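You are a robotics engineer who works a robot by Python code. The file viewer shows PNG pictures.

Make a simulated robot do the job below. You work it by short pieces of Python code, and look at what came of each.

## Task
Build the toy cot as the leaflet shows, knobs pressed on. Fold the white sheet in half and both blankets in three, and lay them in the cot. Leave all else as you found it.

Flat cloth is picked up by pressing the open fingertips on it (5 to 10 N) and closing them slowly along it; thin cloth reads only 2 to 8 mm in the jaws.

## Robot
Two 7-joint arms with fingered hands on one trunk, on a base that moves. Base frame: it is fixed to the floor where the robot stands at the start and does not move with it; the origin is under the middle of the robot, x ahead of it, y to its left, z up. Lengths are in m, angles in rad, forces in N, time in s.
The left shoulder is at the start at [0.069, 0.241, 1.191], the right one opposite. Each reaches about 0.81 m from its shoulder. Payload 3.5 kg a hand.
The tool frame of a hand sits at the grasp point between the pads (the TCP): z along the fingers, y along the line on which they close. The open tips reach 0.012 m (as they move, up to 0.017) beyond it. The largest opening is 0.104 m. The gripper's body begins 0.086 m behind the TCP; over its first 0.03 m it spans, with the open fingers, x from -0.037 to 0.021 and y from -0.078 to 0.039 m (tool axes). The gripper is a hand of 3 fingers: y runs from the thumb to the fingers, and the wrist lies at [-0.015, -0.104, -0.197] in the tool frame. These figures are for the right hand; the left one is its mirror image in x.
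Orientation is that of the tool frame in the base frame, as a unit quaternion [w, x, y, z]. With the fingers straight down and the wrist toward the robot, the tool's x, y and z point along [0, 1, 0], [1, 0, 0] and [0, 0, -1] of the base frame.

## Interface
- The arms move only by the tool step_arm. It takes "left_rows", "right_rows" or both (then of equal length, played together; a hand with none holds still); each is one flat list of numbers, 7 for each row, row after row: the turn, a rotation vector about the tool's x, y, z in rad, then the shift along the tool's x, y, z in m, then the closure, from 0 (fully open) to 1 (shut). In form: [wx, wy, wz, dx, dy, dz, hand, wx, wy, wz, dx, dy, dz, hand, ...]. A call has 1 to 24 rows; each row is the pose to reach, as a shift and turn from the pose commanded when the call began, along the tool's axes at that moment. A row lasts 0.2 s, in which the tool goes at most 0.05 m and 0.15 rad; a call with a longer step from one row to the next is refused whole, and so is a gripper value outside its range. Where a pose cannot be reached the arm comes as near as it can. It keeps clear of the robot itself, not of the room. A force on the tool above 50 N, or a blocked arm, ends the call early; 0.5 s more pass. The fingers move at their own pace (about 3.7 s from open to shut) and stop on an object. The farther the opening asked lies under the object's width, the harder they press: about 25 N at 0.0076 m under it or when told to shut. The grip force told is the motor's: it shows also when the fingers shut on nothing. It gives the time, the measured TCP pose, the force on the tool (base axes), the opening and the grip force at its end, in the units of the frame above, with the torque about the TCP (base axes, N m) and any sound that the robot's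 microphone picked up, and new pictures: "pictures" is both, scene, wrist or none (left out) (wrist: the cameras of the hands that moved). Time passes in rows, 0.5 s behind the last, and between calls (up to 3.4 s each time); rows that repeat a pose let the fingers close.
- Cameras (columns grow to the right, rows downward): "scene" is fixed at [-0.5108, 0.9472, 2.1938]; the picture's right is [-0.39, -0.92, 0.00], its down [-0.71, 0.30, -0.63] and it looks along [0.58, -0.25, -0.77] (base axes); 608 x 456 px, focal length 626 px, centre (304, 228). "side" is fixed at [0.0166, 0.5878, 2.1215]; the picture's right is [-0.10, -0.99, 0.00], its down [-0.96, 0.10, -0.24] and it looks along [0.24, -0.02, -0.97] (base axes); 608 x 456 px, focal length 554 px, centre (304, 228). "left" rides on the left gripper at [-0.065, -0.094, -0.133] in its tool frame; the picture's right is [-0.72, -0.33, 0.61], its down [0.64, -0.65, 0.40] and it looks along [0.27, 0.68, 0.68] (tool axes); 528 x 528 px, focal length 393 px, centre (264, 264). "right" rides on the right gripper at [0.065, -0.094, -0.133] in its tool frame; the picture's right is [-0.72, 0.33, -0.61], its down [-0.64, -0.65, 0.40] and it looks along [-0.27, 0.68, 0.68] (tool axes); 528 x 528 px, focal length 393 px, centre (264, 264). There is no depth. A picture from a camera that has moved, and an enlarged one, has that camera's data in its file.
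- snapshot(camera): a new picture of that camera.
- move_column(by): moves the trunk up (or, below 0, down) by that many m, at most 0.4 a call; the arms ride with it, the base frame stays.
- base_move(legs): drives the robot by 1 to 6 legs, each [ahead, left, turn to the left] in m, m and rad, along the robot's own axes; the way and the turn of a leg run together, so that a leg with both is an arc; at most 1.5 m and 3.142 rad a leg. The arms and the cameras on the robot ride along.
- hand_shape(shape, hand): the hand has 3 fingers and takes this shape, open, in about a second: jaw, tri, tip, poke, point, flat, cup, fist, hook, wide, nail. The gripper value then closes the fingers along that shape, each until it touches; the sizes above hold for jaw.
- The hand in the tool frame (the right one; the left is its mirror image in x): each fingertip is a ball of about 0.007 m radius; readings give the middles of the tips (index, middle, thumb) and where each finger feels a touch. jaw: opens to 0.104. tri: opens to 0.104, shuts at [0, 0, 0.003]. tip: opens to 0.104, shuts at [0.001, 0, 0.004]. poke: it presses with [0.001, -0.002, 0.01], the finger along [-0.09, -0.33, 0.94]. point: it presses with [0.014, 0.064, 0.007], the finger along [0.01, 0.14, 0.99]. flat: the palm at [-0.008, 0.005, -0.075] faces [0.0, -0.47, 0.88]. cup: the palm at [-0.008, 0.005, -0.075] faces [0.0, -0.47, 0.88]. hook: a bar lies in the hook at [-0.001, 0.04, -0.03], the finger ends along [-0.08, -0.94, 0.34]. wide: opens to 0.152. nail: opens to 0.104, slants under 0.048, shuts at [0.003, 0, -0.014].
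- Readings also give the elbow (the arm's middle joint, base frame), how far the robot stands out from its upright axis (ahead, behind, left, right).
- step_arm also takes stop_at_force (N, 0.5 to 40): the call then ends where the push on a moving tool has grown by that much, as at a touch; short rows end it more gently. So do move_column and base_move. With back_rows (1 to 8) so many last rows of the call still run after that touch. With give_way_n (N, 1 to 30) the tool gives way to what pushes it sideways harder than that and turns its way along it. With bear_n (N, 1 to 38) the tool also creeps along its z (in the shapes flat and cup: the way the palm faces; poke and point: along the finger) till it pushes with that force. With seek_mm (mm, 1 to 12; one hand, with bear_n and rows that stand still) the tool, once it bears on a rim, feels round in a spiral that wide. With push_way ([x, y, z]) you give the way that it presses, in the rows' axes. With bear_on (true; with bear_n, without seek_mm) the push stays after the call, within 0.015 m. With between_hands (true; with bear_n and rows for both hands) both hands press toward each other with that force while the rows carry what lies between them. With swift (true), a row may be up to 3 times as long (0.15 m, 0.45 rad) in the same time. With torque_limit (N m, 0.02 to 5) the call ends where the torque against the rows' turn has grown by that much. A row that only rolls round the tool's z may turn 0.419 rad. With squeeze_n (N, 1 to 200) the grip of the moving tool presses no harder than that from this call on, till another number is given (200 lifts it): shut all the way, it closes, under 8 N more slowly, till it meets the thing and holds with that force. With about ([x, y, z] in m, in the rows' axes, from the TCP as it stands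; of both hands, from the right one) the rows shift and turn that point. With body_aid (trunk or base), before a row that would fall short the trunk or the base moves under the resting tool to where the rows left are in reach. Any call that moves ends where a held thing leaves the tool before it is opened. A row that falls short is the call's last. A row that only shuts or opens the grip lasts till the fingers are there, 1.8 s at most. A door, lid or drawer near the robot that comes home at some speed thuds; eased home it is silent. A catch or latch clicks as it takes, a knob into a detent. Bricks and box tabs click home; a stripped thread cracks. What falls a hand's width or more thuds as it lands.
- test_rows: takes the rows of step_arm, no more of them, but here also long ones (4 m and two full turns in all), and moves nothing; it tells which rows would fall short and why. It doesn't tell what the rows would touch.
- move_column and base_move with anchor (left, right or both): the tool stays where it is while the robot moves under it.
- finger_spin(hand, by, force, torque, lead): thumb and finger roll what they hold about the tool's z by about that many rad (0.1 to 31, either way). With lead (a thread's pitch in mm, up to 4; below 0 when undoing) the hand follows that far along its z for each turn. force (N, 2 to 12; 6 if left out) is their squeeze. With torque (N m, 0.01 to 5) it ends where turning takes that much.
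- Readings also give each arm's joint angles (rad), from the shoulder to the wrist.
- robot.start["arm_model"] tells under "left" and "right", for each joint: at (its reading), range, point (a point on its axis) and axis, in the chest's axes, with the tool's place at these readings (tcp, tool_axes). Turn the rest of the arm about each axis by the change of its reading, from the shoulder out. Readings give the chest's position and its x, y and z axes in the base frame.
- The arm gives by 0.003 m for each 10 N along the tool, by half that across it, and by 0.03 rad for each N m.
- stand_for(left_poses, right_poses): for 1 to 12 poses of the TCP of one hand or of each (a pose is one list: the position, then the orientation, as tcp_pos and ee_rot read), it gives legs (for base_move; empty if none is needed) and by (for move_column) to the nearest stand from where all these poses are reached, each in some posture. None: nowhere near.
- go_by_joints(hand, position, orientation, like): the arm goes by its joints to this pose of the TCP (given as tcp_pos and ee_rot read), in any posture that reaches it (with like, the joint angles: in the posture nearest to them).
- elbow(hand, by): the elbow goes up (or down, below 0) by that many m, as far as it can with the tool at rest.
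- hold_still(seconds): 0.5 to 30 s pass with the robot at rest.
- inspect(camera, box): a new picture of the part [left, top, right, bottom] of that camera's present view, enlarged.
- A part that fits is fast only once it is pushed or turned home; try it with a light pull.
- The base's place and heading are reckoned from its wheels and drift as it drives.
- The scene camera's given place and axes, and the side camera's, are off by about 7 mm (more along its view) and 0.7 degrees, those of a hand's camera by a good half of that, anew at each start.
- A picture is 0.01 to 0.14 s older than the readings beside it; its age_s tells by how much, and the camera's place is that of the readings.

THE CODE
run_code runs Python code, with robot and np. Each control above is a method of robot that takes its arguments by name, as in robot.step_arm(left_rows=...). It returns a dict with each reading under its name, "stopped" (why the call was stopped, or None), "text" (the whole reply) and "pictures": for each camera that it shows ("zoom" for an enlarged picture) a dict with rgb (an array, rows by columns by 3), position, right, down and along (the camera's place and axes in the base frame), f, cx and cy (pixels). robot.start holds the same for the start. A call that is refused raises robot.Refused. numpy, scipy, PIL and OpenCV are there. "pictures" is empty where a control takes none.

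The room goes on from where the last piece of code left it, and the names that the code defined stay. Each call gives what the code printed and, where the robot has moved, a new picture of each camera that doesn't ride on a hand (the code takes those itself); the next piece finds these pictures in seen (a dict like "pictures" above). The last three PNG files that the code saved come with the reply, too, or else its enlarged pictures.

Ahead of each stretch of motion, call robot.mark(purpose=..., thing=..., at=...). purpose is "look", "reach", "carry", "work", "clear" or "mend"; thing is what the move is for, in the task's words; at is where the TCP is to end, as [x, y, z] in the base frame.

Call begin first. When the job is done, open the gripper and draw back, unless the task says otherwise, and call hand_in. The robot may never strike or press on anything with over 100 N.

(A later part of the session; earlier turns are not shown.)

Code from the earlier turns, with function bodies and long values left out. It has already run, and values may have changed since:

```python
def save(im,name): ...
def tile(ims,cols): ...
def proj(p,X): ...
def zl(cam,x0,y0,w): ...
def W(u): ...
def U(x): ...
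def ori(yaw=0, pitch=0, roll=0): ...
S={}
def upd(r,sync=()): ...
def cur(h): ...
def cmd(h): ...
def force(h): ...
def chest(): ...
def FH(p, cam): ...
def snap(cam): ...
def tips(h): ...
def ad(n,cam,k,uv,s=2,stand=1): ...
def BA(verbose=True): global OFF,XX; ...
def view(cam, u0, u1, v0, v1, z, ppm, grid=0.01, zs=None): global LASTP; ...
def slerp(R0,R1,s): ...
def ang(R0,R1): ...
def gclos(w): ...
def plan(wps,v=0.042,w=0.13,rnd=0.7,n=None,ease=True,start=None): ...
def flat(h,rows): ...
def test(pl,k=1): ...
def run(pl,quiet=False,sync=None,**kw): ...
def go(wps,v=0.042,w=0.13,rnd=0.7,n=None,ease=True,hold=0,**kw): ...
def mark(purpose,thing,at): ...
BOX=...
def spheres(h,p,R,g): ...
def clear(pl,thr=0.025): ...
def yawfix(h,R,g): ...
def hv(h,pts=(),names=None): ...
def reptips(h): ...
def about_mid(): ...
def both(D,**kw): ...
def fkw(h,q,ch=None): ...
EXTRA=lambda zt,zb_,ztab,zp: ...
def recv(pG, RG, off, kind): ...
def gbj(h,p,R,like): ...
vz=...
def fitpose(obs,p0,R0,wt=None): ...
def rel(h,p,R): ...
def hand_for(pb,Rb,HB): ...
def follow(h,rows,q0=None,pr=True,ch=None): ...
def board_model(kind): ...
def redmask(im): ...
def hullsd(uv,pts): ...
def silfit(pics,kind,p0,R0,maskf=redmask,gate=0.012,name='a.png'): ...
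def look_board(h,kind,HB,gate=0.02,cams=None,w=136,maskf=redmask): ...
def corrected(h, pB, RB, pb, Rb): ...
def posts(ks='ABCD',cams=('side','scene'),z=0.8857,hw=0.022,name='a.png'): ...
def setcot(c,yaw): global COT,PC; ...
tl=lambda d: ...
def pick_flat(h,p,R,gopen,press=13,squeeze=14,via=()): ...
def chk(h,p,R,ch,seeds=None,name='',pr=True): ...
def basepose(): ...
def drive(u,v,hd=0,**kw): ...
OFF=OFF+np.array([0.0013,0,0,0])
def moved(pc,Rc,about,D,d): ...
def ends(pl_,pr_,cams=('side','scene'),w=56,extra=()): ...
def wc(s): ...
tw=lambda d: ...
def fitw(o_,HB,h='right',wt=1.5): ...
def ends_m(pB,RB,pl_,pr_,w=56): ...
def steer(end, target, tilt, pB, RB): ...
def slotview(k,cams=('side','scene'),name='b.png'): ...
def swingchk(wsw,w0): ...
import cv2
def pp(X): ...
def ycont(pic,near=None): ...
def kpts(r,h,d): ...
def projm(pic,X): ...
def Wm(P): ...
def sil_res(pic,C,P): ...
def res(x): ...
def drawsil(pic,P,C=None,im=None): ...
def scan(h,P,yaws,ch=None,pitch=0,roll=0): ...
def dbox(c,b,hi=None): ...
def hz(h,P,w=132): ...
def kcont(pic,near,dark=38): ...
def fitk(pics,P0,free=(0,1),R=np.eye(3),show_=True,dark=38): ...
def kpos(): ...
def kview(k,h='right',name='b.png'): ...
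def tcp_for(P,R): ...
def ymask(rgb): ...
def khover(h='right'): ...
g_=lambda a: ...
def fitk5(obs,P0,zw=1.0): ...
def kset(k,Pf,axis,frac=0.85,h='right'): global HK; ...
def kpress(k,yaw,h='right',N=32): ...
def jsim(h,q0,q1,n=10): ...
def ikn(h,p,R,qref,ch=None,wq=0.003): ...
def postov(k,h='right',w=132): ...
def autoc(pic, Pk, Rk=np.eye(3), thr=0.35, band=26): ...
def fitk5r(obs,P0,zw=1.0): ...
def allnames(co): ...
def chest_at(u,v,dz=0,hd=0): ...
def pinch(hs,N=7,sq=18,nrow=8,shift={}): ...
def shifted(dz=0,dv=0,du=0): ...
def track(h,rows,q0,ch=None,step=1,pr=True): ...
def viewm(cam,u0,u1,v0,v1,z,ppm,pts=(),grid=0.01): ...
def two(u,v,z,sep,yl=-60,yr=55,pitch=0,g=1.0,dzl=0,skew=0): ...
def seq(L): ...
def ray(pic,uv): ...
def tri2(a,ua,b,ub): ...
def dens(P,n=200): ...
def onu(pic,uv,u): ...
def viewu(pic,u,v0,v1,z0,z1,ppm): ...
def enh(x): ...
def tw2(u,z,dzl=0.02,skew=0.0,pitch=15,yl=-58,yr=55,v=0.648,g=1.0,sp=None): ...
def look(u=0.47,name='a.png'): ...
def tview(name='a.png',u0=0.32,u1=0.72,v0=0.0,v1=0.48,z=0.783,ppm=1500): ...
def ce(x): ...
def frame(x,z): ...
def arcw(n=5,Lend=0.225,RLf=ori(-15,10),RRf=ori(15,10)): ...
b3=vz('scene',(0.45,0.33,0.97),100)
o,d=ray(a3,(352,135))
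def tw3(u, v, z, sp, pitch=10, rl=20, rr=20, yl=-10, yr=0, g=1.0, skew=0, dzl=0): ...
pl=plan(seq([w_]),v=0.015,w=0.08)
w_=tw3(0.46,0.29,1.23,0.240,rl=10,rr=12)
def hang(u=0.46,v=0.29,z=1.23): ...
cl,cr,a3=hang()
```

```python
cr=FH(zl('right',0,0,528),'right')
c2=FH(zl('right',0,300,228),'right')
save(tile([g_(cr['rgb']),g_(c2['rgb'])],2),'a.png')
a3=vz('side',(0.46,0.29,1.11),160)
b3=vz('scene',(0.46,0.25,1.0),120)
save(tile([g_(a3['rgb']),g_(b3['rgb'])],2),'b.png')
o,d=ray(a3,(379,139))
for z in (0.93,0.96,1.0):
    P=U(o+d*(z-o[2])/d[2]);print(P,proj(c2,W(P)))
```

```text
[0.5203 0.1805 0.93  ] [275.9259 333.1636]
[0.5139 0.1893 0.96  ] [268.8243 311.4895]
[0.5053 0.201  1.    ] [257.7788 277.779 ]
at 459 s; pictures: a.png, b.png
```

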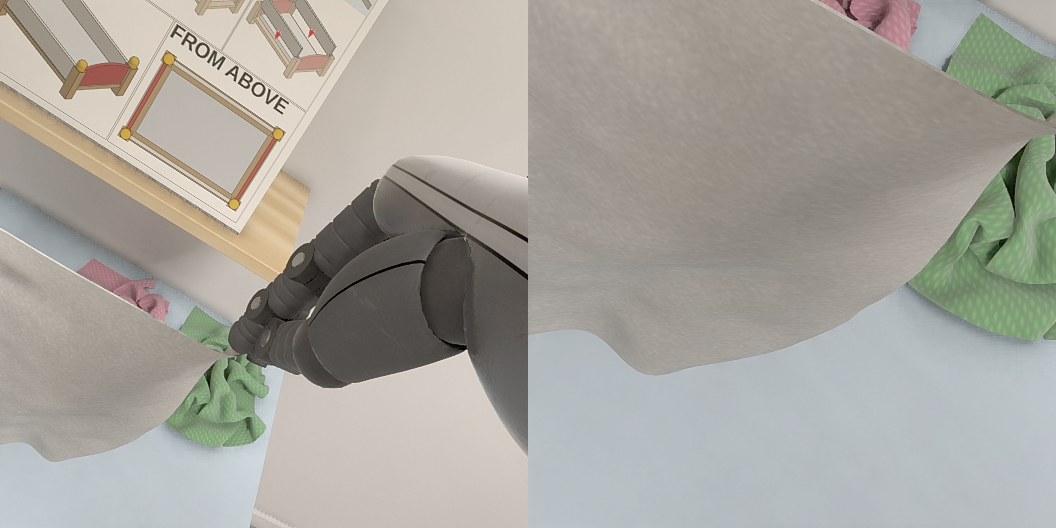

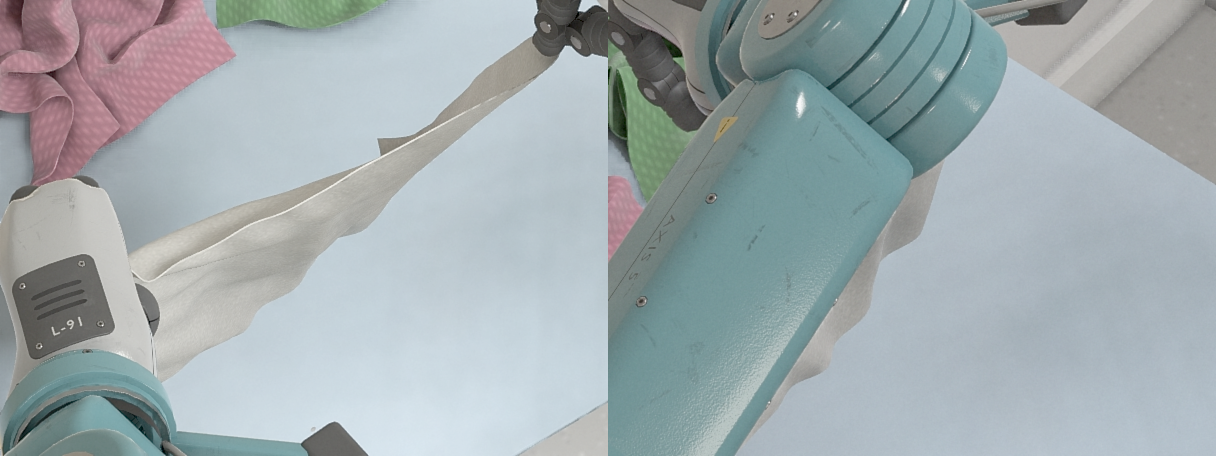

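```python
print('bend',tri2(b3,(921-608,236),c2,(122,375)),tri2(a3,(365,230),c2,(122,375)))
print('notch',tri2(b3,(880-608,260),c2,(55,330)),tri2(a3,(338,237),c2,(55,330)))
cl=FH(zl('left',264,264,264),'left')
b4=vz('scene',(0.45,0.40,0.97),100)
a4=vz('side',(0.45,0.40,0.97),100)
save(tile([g_(cl['rgb']),g_(b4['rgb']),g_(a4['rgb'])],2),'a.png')
```

```text
bend (array([0.4705, 0.2243, 0.9621]), np.float64(0.0007214916356712018)) (array([0.4721, 0.2246, 0.9559]), np.float64(0.0003203442572784092))
notch (array([0.4734, 0.2528, 0.9663]), np.float64(0.002341522550924958)) (array([0.468 , 0.2493, 0.9868]), np.float64(0.005523599791339836))
at 459 s; pictures: a.png
```

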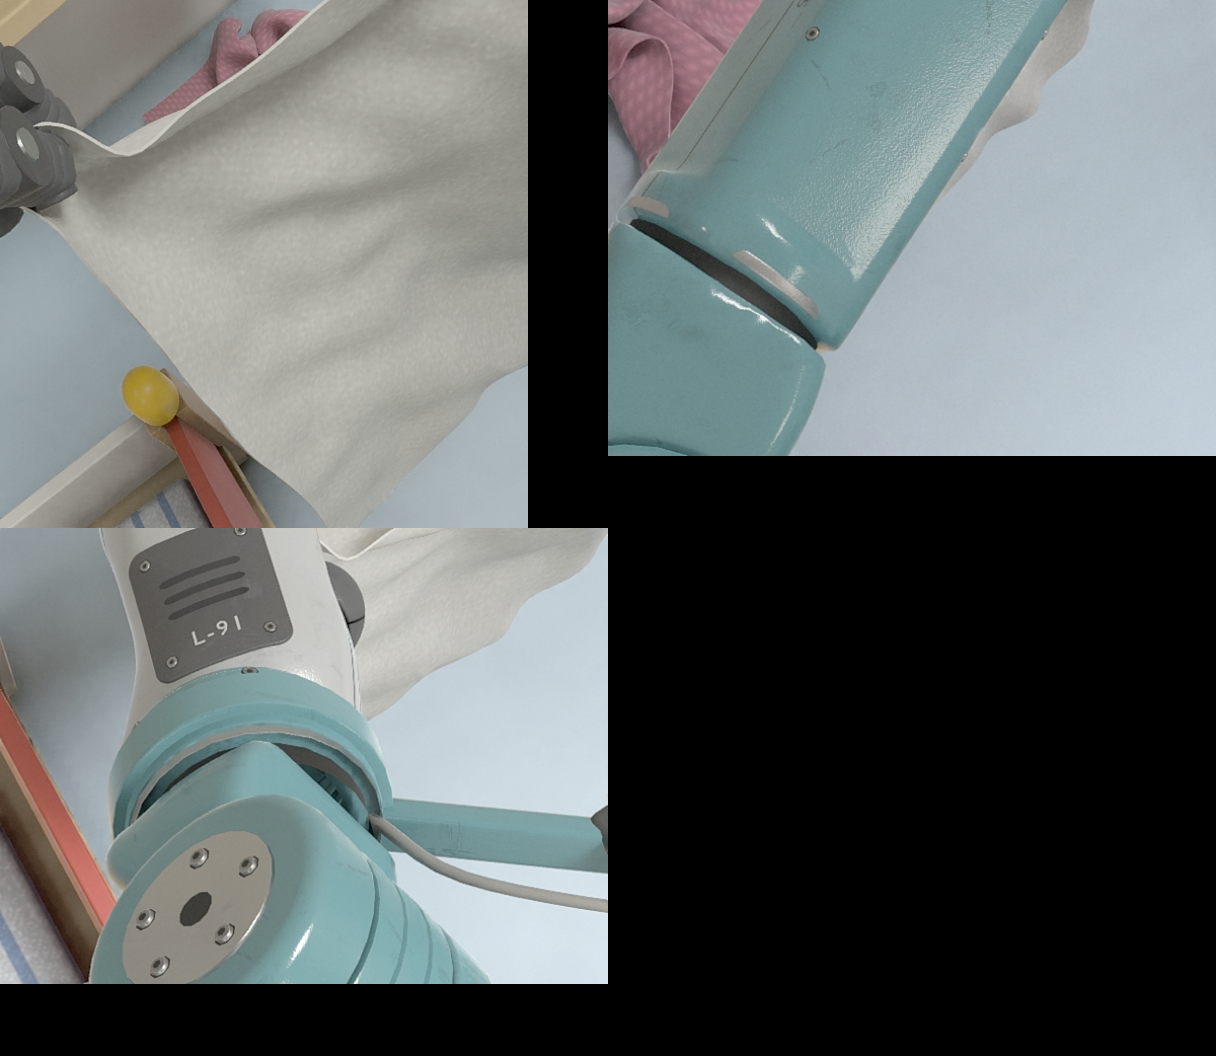

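```python
for uv in [(365,230),(338,237),(300,280),(262,305),(245,330),(195,357),(165,378)]:
    o,d=ray(a3,uv);print(U(o+d*(0.968-o[2])/d[2]))
print(basepose(),S['trunk travel left (down, up)'],chest())
import inspect as _i
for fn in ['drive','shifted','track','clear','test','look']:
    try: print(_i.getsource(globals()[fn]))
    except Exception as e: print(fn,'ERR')
```

```text
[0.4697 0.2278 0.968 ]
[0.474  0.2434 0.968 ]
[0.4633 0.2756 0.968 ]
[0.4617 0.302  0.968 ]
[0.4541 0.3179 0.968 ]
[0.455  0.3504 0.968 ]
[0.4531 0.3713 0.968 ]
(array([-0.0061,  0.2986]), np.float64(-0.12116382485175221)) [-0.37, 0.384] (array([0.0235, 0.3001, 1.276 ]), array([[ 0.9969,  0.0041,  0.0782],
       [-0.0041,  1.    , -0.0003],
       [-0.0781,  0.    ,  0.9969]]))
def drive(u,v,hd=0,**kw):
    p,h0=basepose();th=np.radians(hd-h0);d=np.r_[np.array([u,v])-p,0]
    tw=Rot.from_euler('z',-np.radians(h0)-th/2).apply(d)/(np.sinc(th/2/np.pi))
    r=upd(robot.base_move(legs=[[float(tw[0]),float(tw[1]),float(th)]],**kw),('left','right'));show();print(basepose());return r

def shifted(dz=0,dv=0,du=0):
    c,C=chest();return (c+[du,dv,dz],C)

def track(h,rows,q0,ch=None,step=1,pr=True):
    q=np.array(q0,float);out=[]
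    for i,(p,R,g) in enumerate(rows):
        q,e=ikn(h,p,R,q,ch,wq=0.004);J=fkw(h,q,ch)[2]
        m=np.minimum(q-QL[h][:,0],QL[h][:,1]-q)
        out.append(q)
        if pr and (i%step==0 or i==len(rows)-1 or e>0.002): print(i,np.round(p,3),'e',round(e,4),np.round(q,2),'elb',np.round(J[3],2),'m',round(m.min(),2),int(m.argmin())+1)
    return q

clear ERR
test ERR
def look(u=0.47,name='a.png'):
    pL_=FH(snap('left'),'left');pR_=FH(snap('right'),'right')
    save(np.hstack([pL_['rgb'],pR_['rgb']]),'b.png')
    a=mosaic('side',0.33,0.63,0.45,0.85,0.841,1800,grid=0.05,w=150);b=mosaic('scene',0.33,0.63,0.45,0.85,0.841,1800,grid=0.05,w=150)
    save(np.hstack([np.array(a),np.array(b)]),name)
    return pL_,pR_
at 459 s; pictures: none, as the robot has not moved
```

```python
VC=0.638
def sh(u,z,skew=0.0,dzl=-0.010,sp=0.240,rl=5,rr=5,pitch=10,yl=-10,yr=0,g=1.0,v=None):
    return tw3(u,VC if v is None else v,z,sp,pitch=pitch,rl=rl,rr=rr,yl=yl,yr=yr,g=g,skew=skew-0.0034,dzl=dzl)
Lw=[sh(0.525,1.15,skew=-0.008),sh(0.525,1.11,skew=-0.008),sh(0.48,1.085),sh(0.43,1.04),sh(0.39,0.985),sh(0.45,0.955),sh(0.50,0.91),sh(0.53,0.865,rl=0,rr=0)]
ch=shifted(0,0.645-0.2986,-0.05+0.0061)
for h in ('left','right'):
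    print(h);track(h,[w_[h] for w_ in Lw],S[h+'_joint angles'],ch)
```

```text
left
0 [0.536 0.758 1.14 ] e 0.0001 [ 1.59  0.64 -1.36  1.76  0.92 -1.21  1.03] elb [0.26 1.04 1.26] m 0.76 4
1 [0.536 0.758 1.1  ] e 0.0 [ 1.51  0.65 -1.39  1.77  0.84 -1.16  1.07] elb [0.26 1.05 1.24] m 0.75 4
2 [0.483 0.758 1.075] e 0.0001 [ 1.45  0.73 -1.41  2.    0.73 -1.22  1.22] elb [0.24 1.07 1.23] m 0.51 4
3 [0.433 0.758 1.03 ] e 0.0001 [ 1.33  0.79 -1.46  2.18  0.55 -1.27  1.35] elb [0.22 1.08 1.2 ] m 0.34 4
4 [0.393 0.758 0.975] e 0.0001 [ 1.18  0.81 -1.54  2.26  0.33 -1.28  1.46] elb [0.21 1.08 1.17] m 0.26 4
5 [0.453 0.758 0.945] e 0.0001 [ 1.18  0.73 -1.55  1.98  0.35 -1.09  1.39] elb [0.22 1.07 1.17] m 0.53 4
6 [0.503 0.758 0.9  ] e 0.0001 [ 1.15  0.63 -1.57  1.68  0.34 -0.89  1.34] elb [0.23 1.04 1.15] m 0.83 4
7 [0.533 0.758 0.855] e 0.0 [ 1.12  0.49 -1.6   1.42  0.29 -0.82  1.31] elb [0.24 1.   1.13] m 0.89 2
right
0 [0.514 0.518 1.15 ] e 0.0001 [ 1.58  0.65 -1.32  1.88  0.84 -1.41  1.23] elb [0.25 0.24 1.26] m 0.6 6
1 [0.514 0.518 1.11 ] e 0.0 [ 1.5   0.66 -1.36  1.89  0.76 -1.36  1.27] elb [0.25 0.24 1.24] m 0.62 4
2 [0.477 0.518 1.085] e 0.0 [ 1.45  0.72 -1.39  2.05  0.68 -1.4   1.37] elb [0.24 0.23 1.23] m 0.47 4
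3 [0.427 0.518 1.04 ] e 0.0001 [ 1.34  0.77 -1.45  2.23  0.53 -1.45  1.5 ] elb [0.22 0.22 1.21] m 0.29 4
4 [0.387 0.518 0.985] e 0.0001 [ 1.2   0.79 -1.55  2.31  0.32 -1.46  1.6 ] elb [0.21 0.21 1.17] m 0.21 4
5 [0.447 0.518 0.955] e 0.0 [ 1.2   0.73 -1.55  2.04  0.32 -1.27  1.54] elb [0.22 0.23 1.17] m 0.47 4
6 [0.497 0.518 0.91 ] e 0.0 [ 1.16  0.63 -1.57  1.75  0.3  -1.07  1.5 ] elb [0.23 0.25 1.15] m 0.76 4
7 [0.527 0.518 0.865] e 0.0 [ 1.14  0.5  -1.61  1.49  0.26 -1.    1.46] elb [0.24 0.29 1.14] m 0.9 2
at 459 s; pictures: none, as the robot has not moved
```

```python
mark('carry','white sheet',(0.41,0.755,1.23))
drive(-0.06,0.645)
pL_,pR_=look()
```

```text
t 461.5 stopped None
  left p [0.4083 0.7537 1.23  ] err mm [0. 0. 0.] deg [0. 0. 0.] F [-0.5 -0.3 -0.7] w 0.0 g 25.0 q [ 1.73  0.78 -1.19  2.17  1.15 -1.48  1.25] elb [0.22 1.08 1.3 ]
  right p [0.4057 0.5139 1.2298] err mm [0. 0. 0.] deg [0. 0. 0.] F [-0.5  0.6  0.1] w 0.0 g 25.4 q [ 1.69  0.79 -1.13  2.22  1.08 -1.61  1.41] elb [0.22 0.21 1.29]
(array([-0.0573,  0.6443]), np.float64(-0.12116382485175221))
at 462 s; pictures: scene, side, b.png, a.png
```

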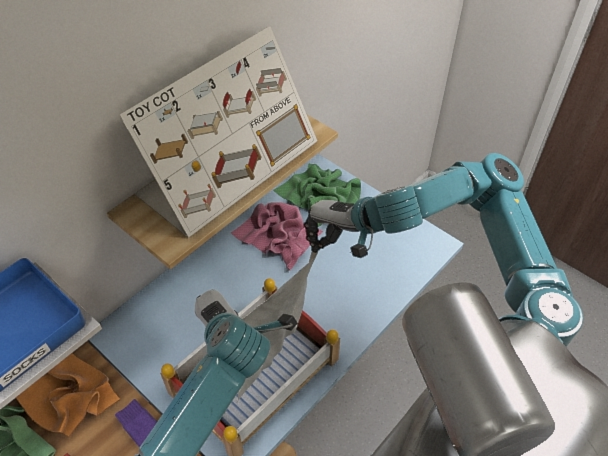

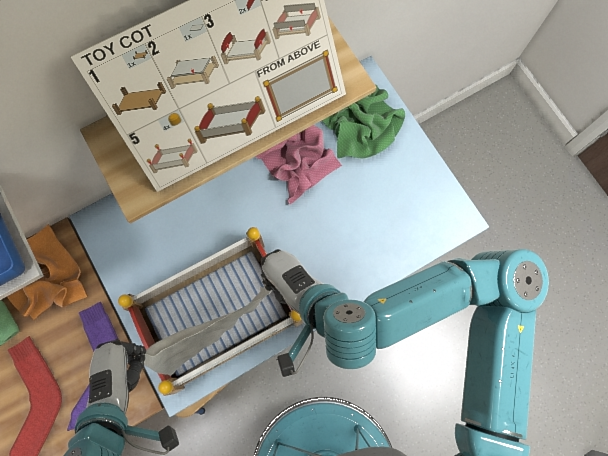

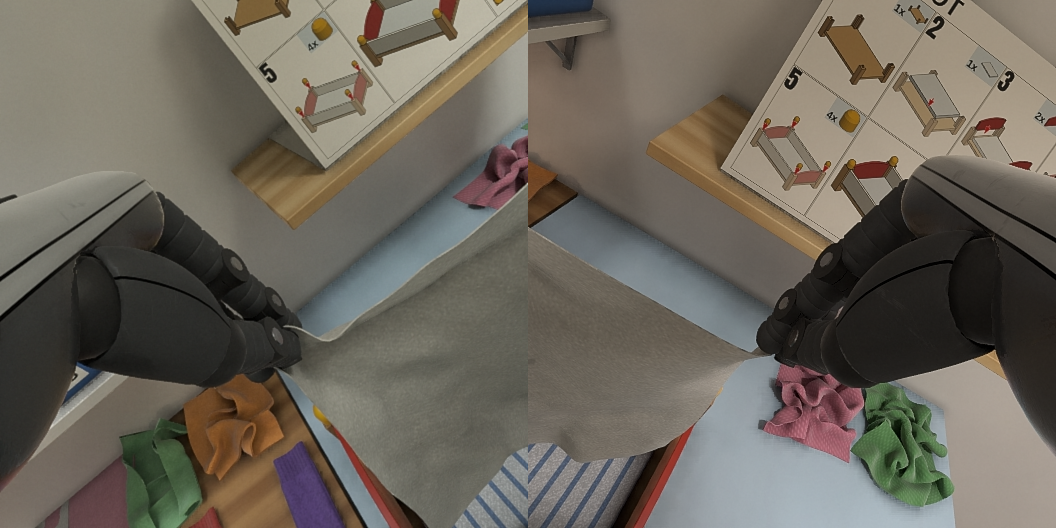

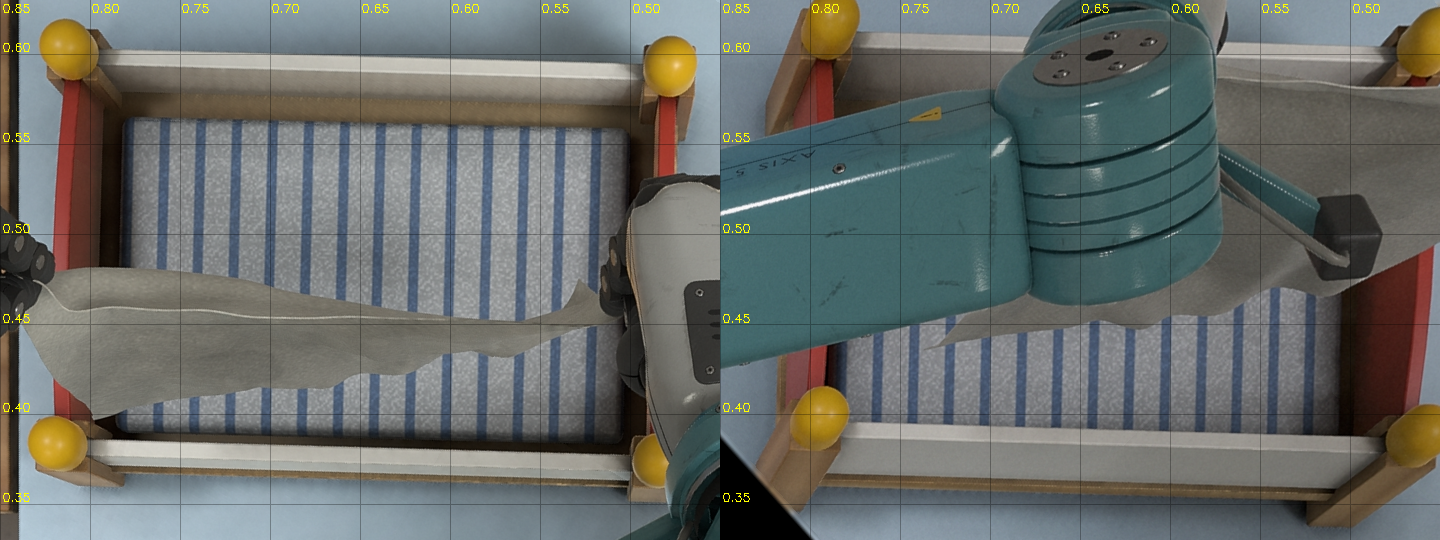

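```python
ims=[]
for h in ('left','right'):
    a=vz('side',cur(h)[0],50);im=g_(a['rgb']).copy()
    for t in tips(h):
        q=proj(a,W(t));cv2.circle(im,(int(q[0]),int(q[1])),int(0.007*a['f']/0.92),(0,255,0),1)
    ims.append(im)
aE=vz('side',(0.40,0.76,0.97),100);bE=vz('scene',(0.40,0.76,0.97),100)
aF=vz('side',(0.45,0.54,0.97),100)
ims+= [g_(aE['rgb']),g_(bE['rgb']),g_(aF['rgb'])]
save(tile(ims,2),'a.png')
```

```text
at 463 s; pictures: a.png
```

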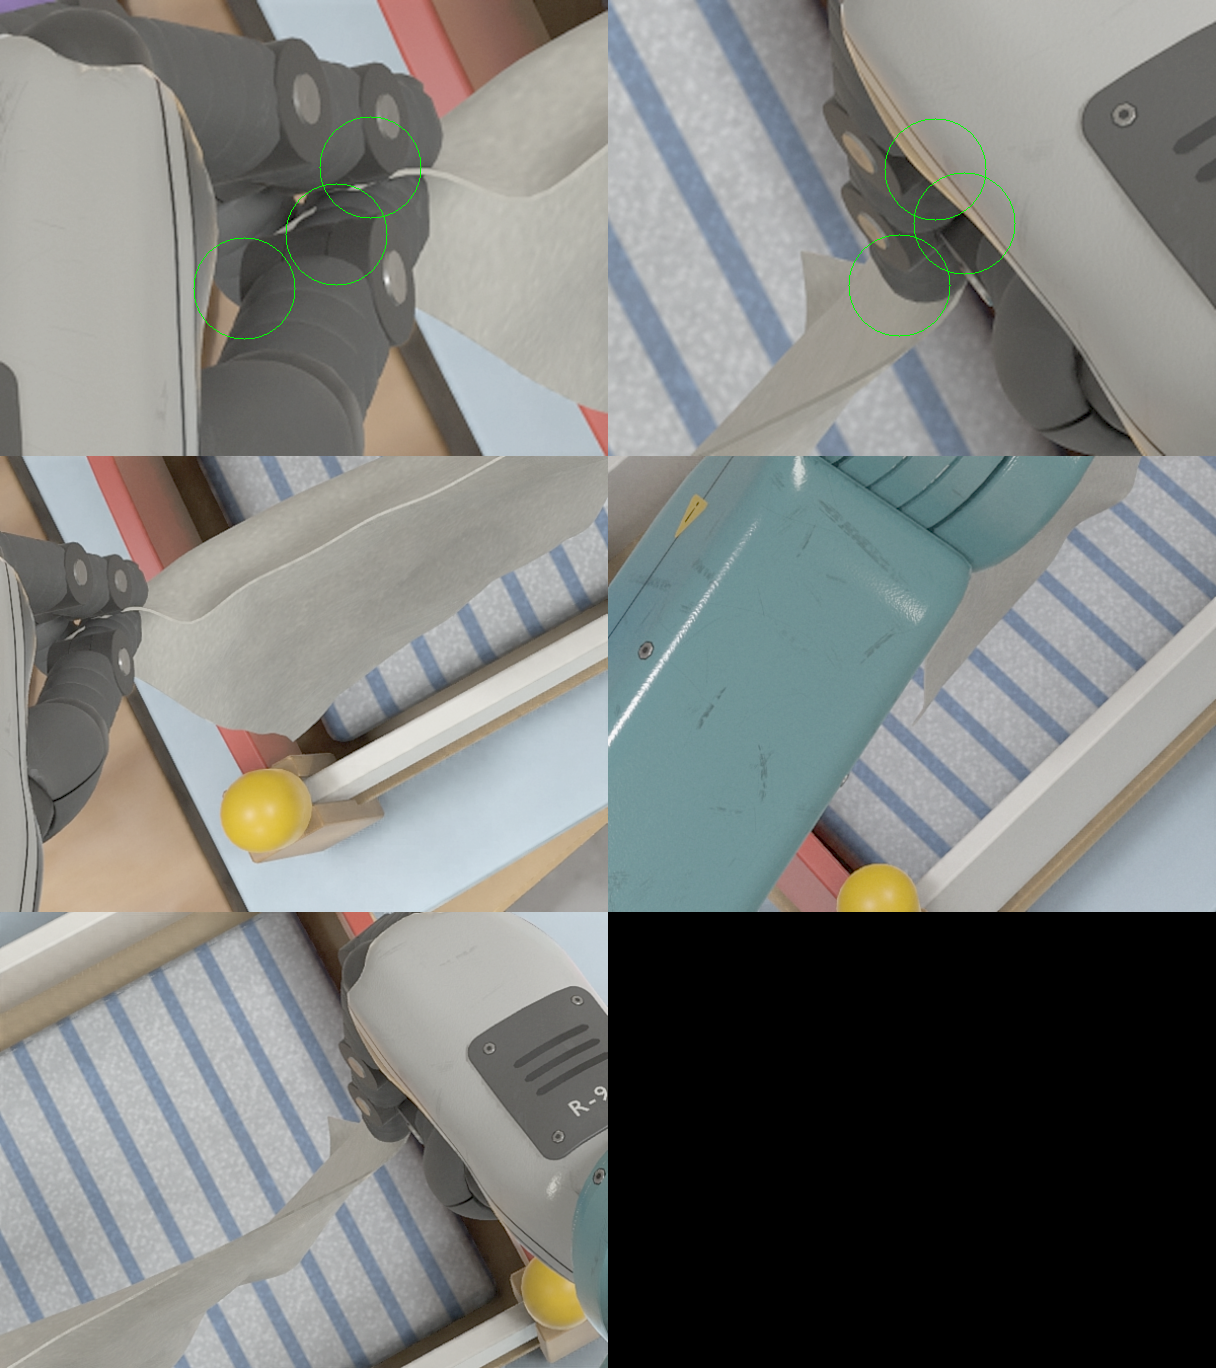

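```python
print('E',tri2(aE,(297,285),bE,(307,267)))
o,d=ray(aF,(329,1117-912));print('F',U(o+d*(0.96-o[2])/d[2]))
OFF[:2]+=np.array([-0.002,0.0045]);upd(S,('left','right'))
print(cur('left')[0],cur('right')[0],cmd('left')[0],cmd('right')[0])
ims=[]
for h in ('left','right'):
    a=vz('side',cur(h)[0],50);im=g_(a['rgb']).copy()
    for t in tips(h):
        q=proj(a,W(t));cv2.circle(im,(int(q[0]),int(q[1])),int(0.007*a['f']/0.92),(0,255,0),1)
    ims.append(im)
save(tile(ims,2),'a.png')
```

```text
E (array([0.3863, 0.7695, 0.9785]), np.float64(0.002921515317436254))
F [0.4558 0.5281 0.96  ]
[0.4104 0.7492 1.23  ] [0.4077 0.5095 1.2298] [0.4104 0.7492 1.23  ] [0.4077 0.5095 1.2298]
at 463 s; pictures: a.png
```

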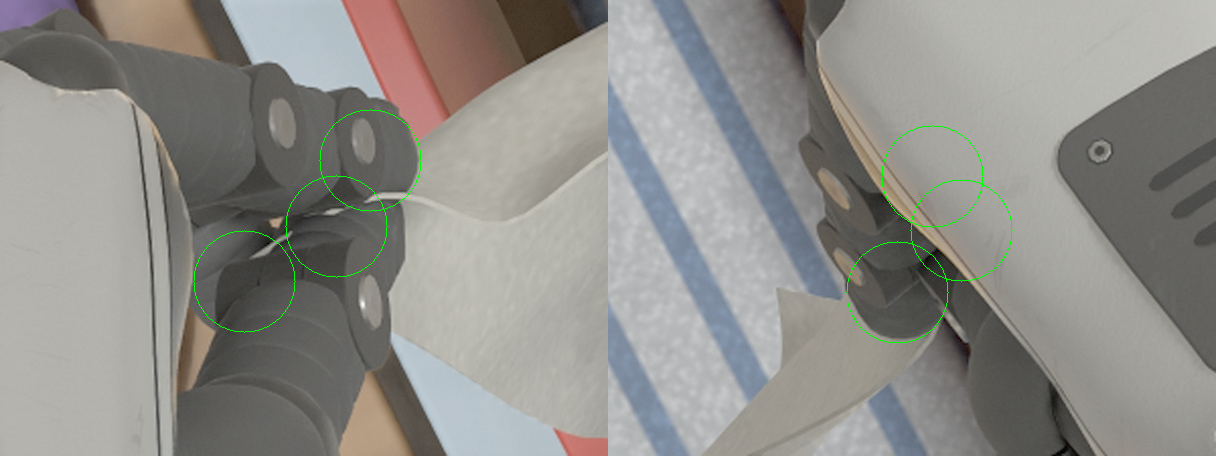

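```python
VC=0.635
W1=sh(0.532,1.128,skew=-0.009,dzl=-0.015,rl=8,rr=8)
W0=sh(0.50,1.205,skew=-0.006,dzl=-0.008,rl=9,rr=10)
W05=sh(0.528,1.17,skew=-0.009,dzl=-0.013,rl=8,rr=8)
pl=plan(seq([W0,W05,W1]),v=0.018,w=0.08);print(len(pl['left']));test(pl);clear(pl,0.02)
mark('carry','white sheet',W1['left'][0])
run(pl)
pL_,pR_=look()
```

```text
13
test: every row is in reach
left fingertips at the last pose, as now bent (base frame): [[0.179, 0.916, 1.11], [0.166, 0.931, 1.11], [0.17, 0.919, 1.11]]
right fingertips at the last pose, as now bent (base frame): [[0.241, 0.697, 1.127], [0.257, 0.691, 1.123], [0.249, 0.688, 1.125]]
rows 13 close: {}
t 466.4 stopped None
  left p [0.5446 0.7541 1.1127] err mm [ 0.2 -0.9 -0.3] deg [0.1 0.1 0. ] F [-0.7 -0.4 -0.6] w 0.0 g 25.3 q [ 1.5   0.64 -1.33  1.69  0.89 -1.13  1.  ] elb [0.25 1.04 1.24]
  right p [0.5198 0.5148 1.1279] err mm [ 0.2 -0.2 -0.1] deg [-0.  -0.   0.1] F [-0.4  0.3  0.6] w 0.0 g 25.1 q [ 1.51  0.65 -1.3   1.83  0.8  -1.33  1.22] elb [0.25 0.24 1.25]
  | left joints allow a turn about the tool's z of: [1.745, -2.094]
  | right joints allow a turn about the tool's z of: [2.269, -2.269]
at 467 s; pictures: scene, side, b.png, a.png
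```

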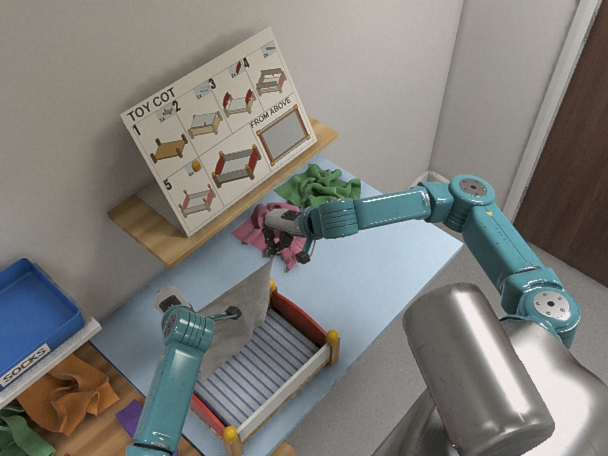

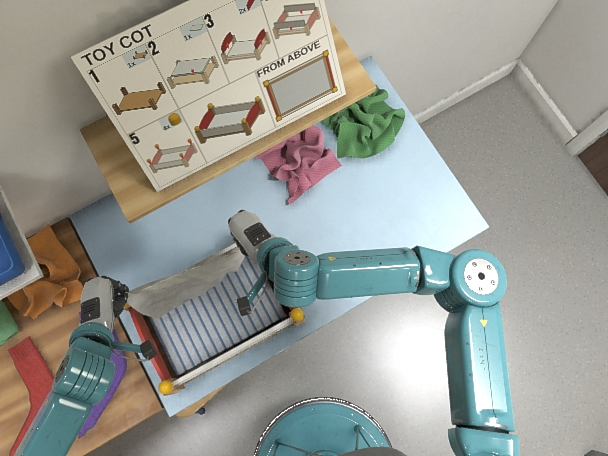

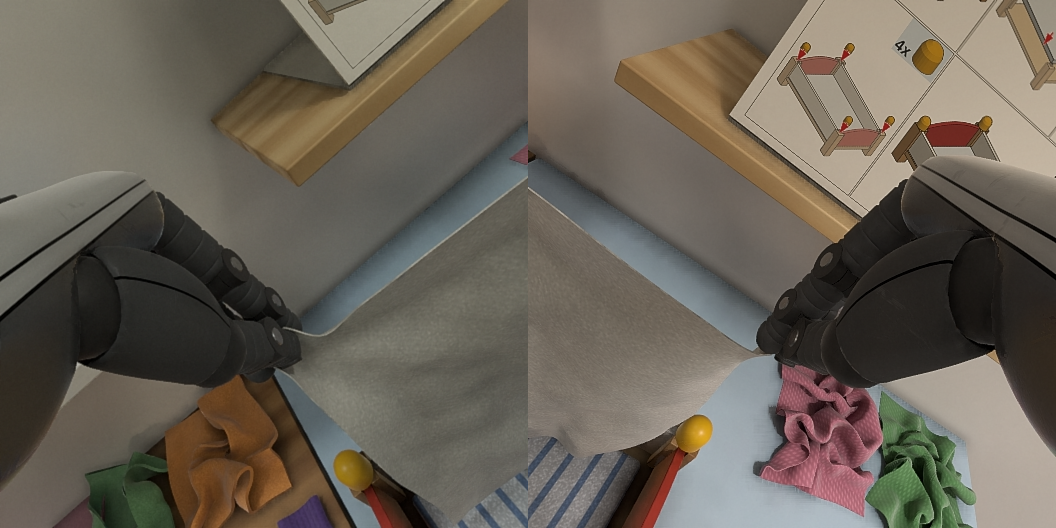

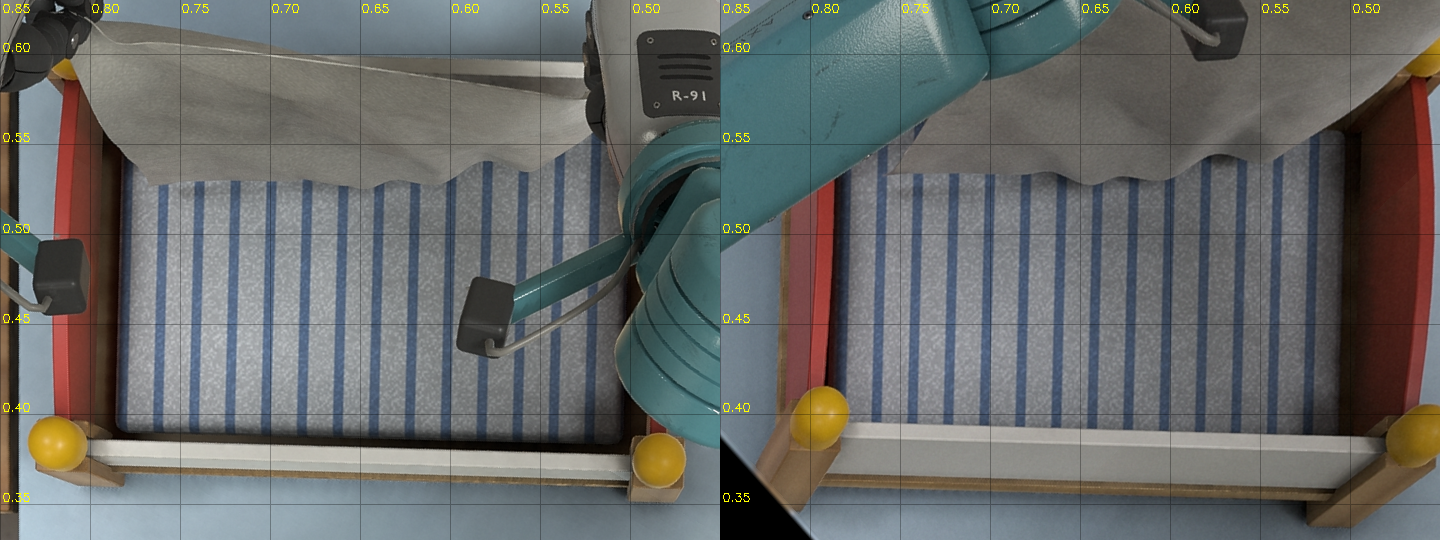

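```python
L1=[sh(0.541,1.118,skew=-0.009,dzl=-0.017,rl=8,rr=8),
    sh(0.535,1.108,skew=-0.008,dzl=-0.017,rl=8,rr=8),
    sh(0.50,1.099,skew=-0.004,dzl=-0.016,rl=8,rr=8),
    sh(0.46,1.075,skew=0,dzl=-0.014,rl=7,rr=7),
    sh(0.425,1.04,dzl=-0.012,rl=6,rr=6),
    sh(0.40,1.0,dzl=-0.012)]
pl=plan(seq(L1),v=0.014,w=0.08);print(len(pl['left']));test(pl);clear(pl,0.02)
mark('work','white sheet',L1[-1]['left'][0])
run(pl)
pL_,pR_=look()
```

```text
17
test: every row is in reach
left fingertips at the last pose, as now bent (base frame): [[0.051, 0.858, 0.985], [0.037, 0.873, 0.985], [0.042, 0.861, 0.985]]
right fingertips at the last pose, as now bent (base frame): [[0.129, 0.646, 0.999], [0.145, 0.64, 0.995], [0.137, 0.637, 0.997]]
rows 17 close: {}
t 470.6 stopped None
  left p [0.403  0.7534 0.9881] err mm [-0.4 -1.6  0.1] deg [-0.3 -0.1  0.1] F [ 0.  -0.2 -0.5] w 0.0 g 24.6 q [ 1.2   0.81 -1.5   2.22  0.39 -1.26  1.42] elb [0.2  1.08 1.18]
  right p [0.3969 0.5137 1.0004] err mm [ 0.3 -1.3  0.4] deg [-0.1  0.   0.1] F [-0.1  0.5  0.1] w 0.0 g 24.9 q [ 1.23  0.77 -1.5   2.27  0.39 -1.45  1.55] elb [0.21 0.21 1.18]
  | left joints allow a turn about the tool's z of: [0.873, -1.745]
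  | right joints allow a turn about the tool's z of: [1.396, -1.047]
at 471 s; pictures: scene, side, b.png, a.png
```

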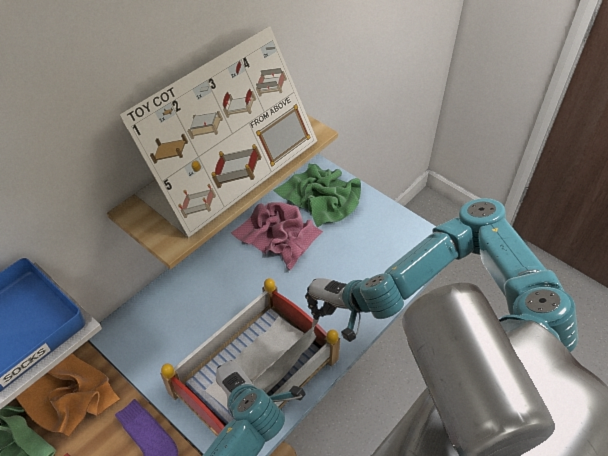

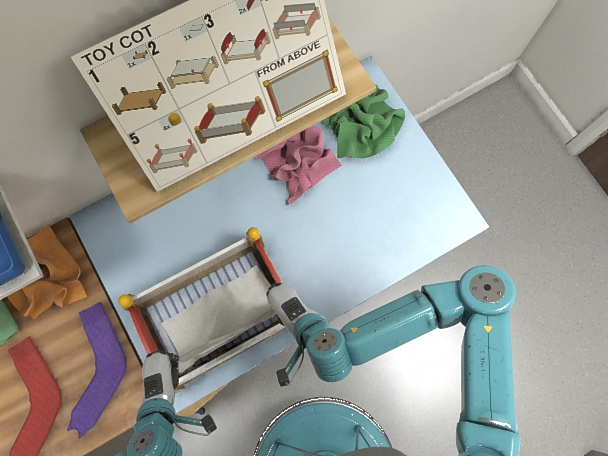

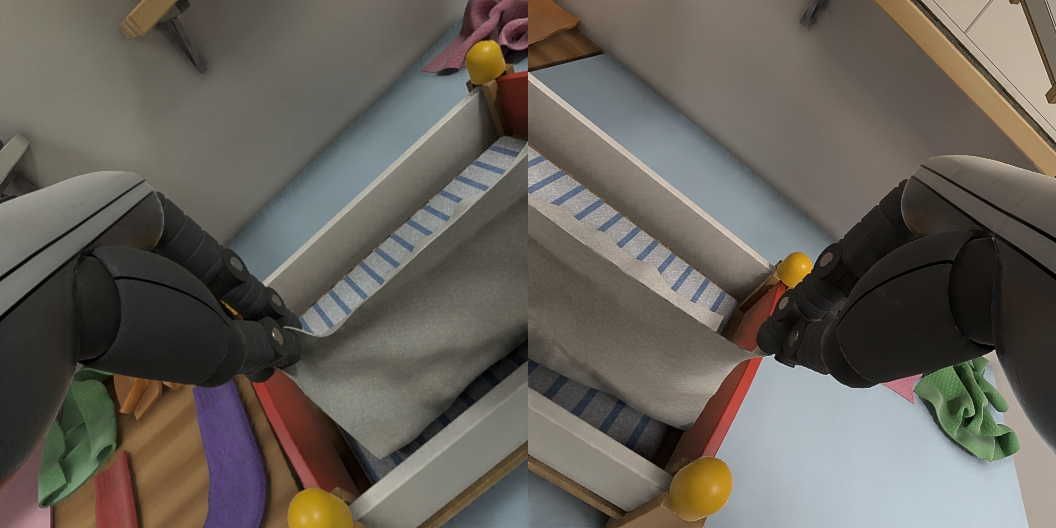

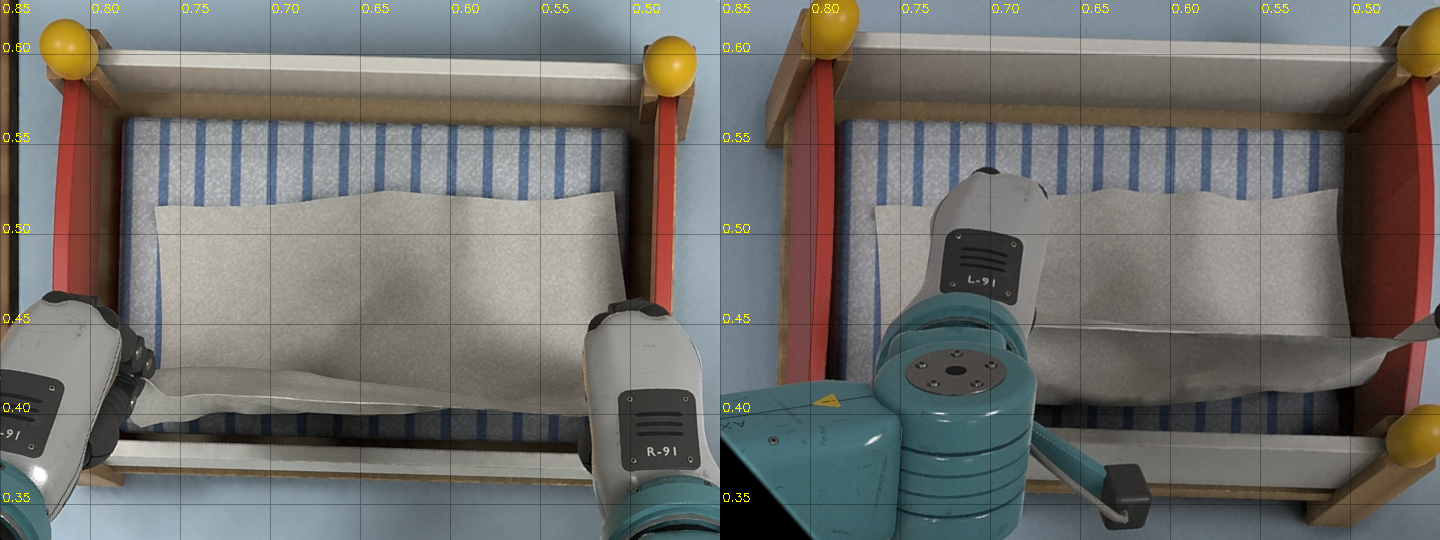

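```python
def lr(l,r,rl=0,rr=0,pitch=10,yl=-10,yr=0,g=1.0):
    w=tw3(0,0,0,0,pitch=pitch,rl=rl,rr=rr,yl=yl,yr=yr,g=g)
    return {'left':(np.array(l,float),w['left'][1],g),'right':(np.array(r,float),w['right'][1],g)}
L2=[lr((0.42,0.753,0.965),(0.42,0.514,0.978),4,2),
    lr((0.458,0.751,0.932),(0.465,0.514,0.945),3,-3,pitch=8),
    lr((0.486,0.750,0.893),(0.50,0.514,0.90),2,-7,pitch=6),
    lr((0.499,0.749,0.862),(0.519,0.514,0.861),0,-8,pitch=5)]
pl=plan(seq(L2),v=0.014,w=0.08);print(len(pl['left']));test(pl);clear(pl,0.03)
print(BOX.keys() if hasattr(BOX,'keys') else BOX)
```

```text
15
test: every row is in reach
left fingertips at the last pose, as now bent (base frame): [[0.14, 0.892, 0.857], [0.126, 0.907, 0.861], [0.131, 0.895, 0.859]]
right fingertips at the last pose, as now bent (base frame): [[0.241, 0.695, 0.859], [0.257, 0.688, 0.857], [0.249, 0.686, 0.86]]
rows 15 close: {('left', 'redL'): (0.0246, 'fing', 12), ('left', 'plate'): (0.0144, 'tip', 14), ('right', 'redR'): (0.0037, 'fing', 13), ('right', 'plate'): (0.0128, 'tip', 14), ('right', 'A'): (0.0112, 'fing', 14)}
dict_keys(['shelf', 'leaflet', 'sockshelf', 'table', 'wall', 'A', 'B', 'C', 'D', 'plate', 'redR', 'redL', 'railN', 'railF'])
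at 471 s; pictures: scene, side
```

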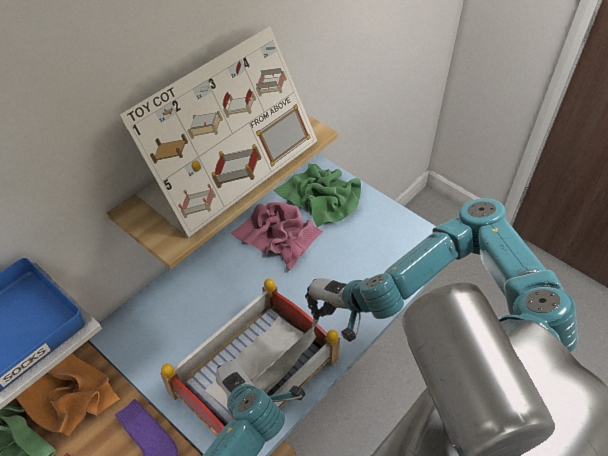

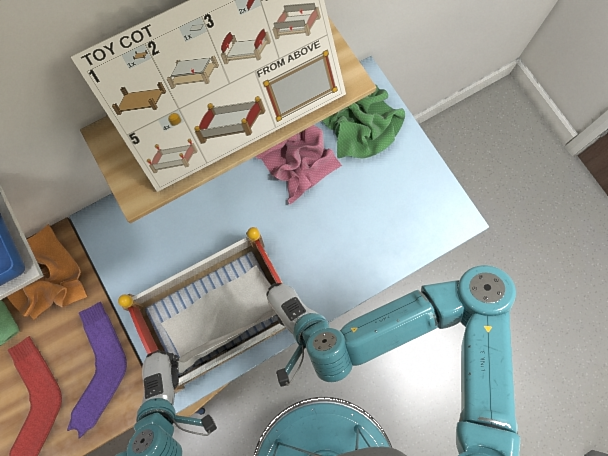

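```python
L2=[lr((0.42,0.753,0.965),(0.42,0.515,0.978),4,1),
    lr((0.458,0.752,0.932),(0.465,0.517,0.945),3,-5,pitch=8),
    lr((0.486,0.751,0.893),(0.50,0.518,0.90),2,-10,pitch=6),
    lr((0.499,0.751,0.862),(0.519,0.517,0.861),0,-12,pitch=5)]
pl=plan(seq(L2),v=0.014,w=0.08);print(len(pl['left']));clear(pl,0.015)
mark('work','white sheet',L2[-1]['left'][0])
run(pl)
pL_,pR_=look()
```

```text
15
rows 15 close: {('left', 'plate'): (0.0144, 'tip', 14), ('right', 'redR'): (0.0087, 'tip', 14), ('right', 'plate'): (0.0124, 'tip', 14)}
t 474.1 stopped None
  left p [0.4982 0.7496 0.8622] err mm [-0.8 -1.4  0.2] deg [-0.4 -0.   0.1] F [-0.1 -0.9 -0.5] w 0.0 g 25.7 q [ 1.13  0.53 -1.58  1.53  0.4  -0.92  1.24] elb [0.23 1.01 1.14]
  right p [0.5194 0.5163 0.8612] err mm [ 0.4 -0.7  0.2] deg [0.  0.  0.1] F [-0.  -0.8  0.3] w 0.0 g 24.8 q [ 1.18  0.35 -1.64  1.36  0.37 -1.17  1.29] elb [0.25 0.32 1.14]
  | left joints allow a turn about the tool's z of: [0.524, -1.745]
  | right joints allow a turn about the tool's z of: [1.222, -0.873]
at 474 s; pictures: scene, side, b.png, a.png
```

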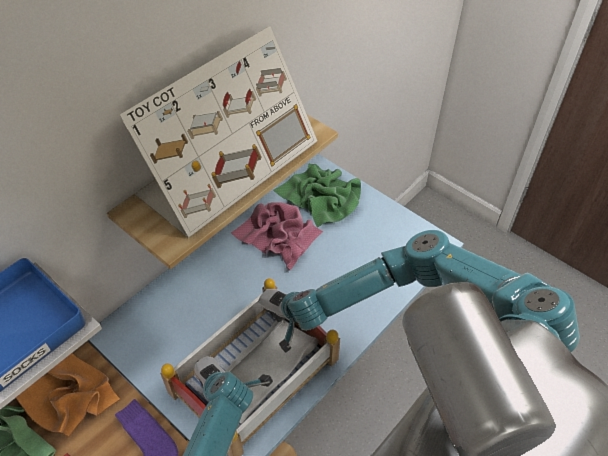

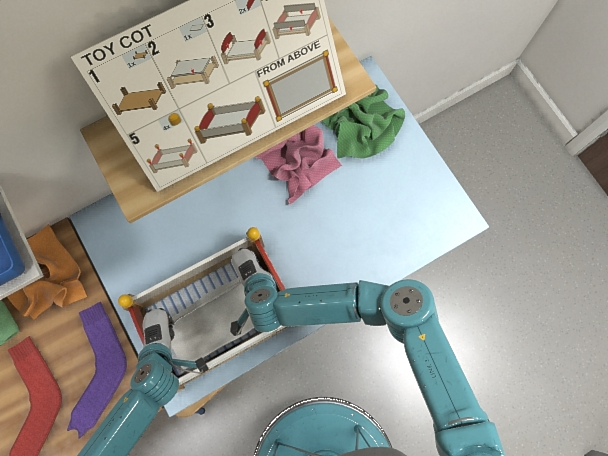

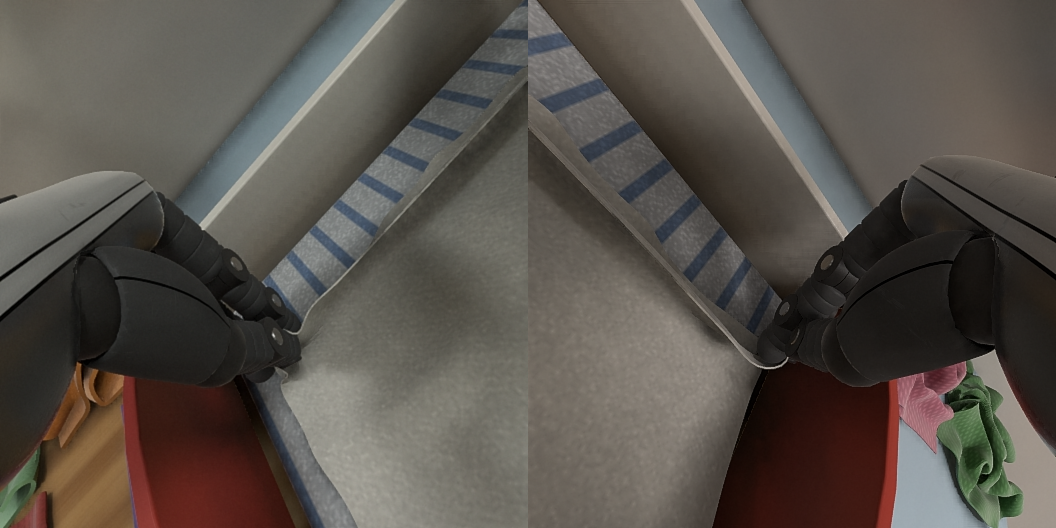

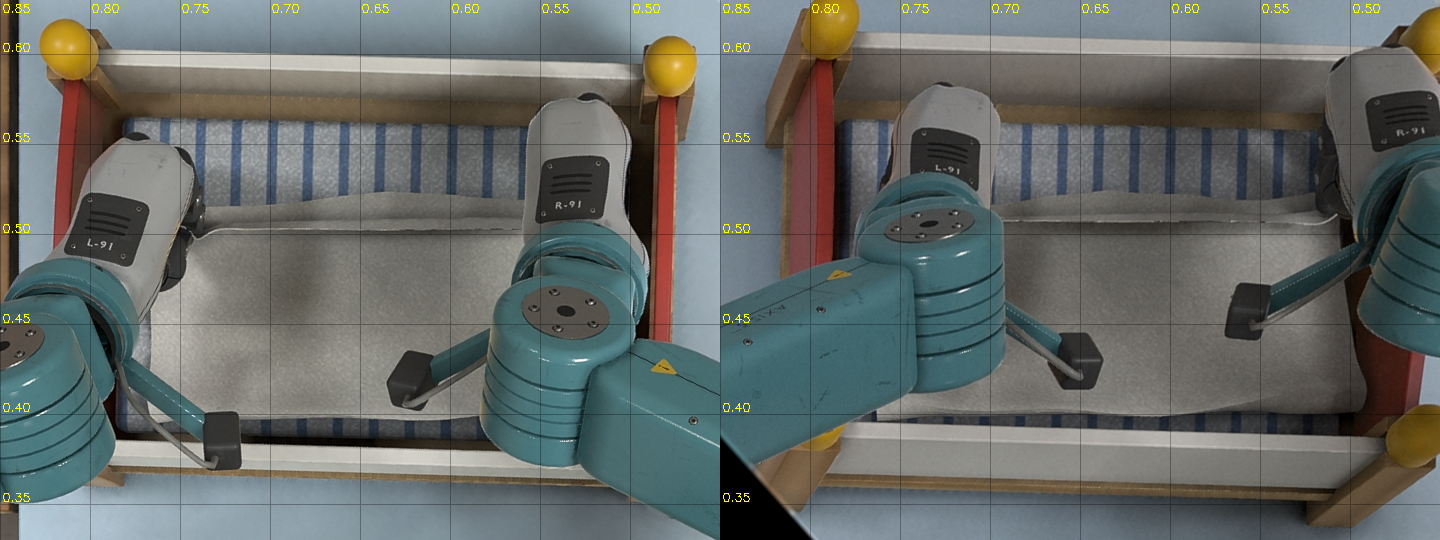

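```python
L3=[lr((0.510,0.750,0.860),(0.528,0.517,0.859),0,-12,pitch=10)]
go_=gclos(0.022);print(go_)
pl=plan(seq(L3),n=4);clear(pl,0.02)
L4=[lr((0.510,0.750,0.860),(0.528,0.517,0.859),0,-12,pitch=10,g=go_),lr((0.514,0.750,0.90),(0.528,0.525,0.90),0,-12,pitch=10,g=go_)]
clear(plan(seq(L4),n=8),0.02)
```

```text
0.7884615384615384
rows 4 close: {('left', 'plate'): (0.0118, 'tip', 3), ('right', 'plate'): (0.0109, 'tip', 3), ('right', 'redR'): (0.0088, 'fing', 0), ('right', 'A'): (0.0132, 'fing', 3)}
rows 8 close: {('left', 'plate'): (0.0144, 'tip', 0), ('right', 'plate'): (0.0135, 'tip', 0), ('right', 'redR'): (0.0092, 'tip', 0), ('right', 'A'): (0.0124, 'fing', 0)}
at 474 s; pictures: none, as the robot has not moved
```

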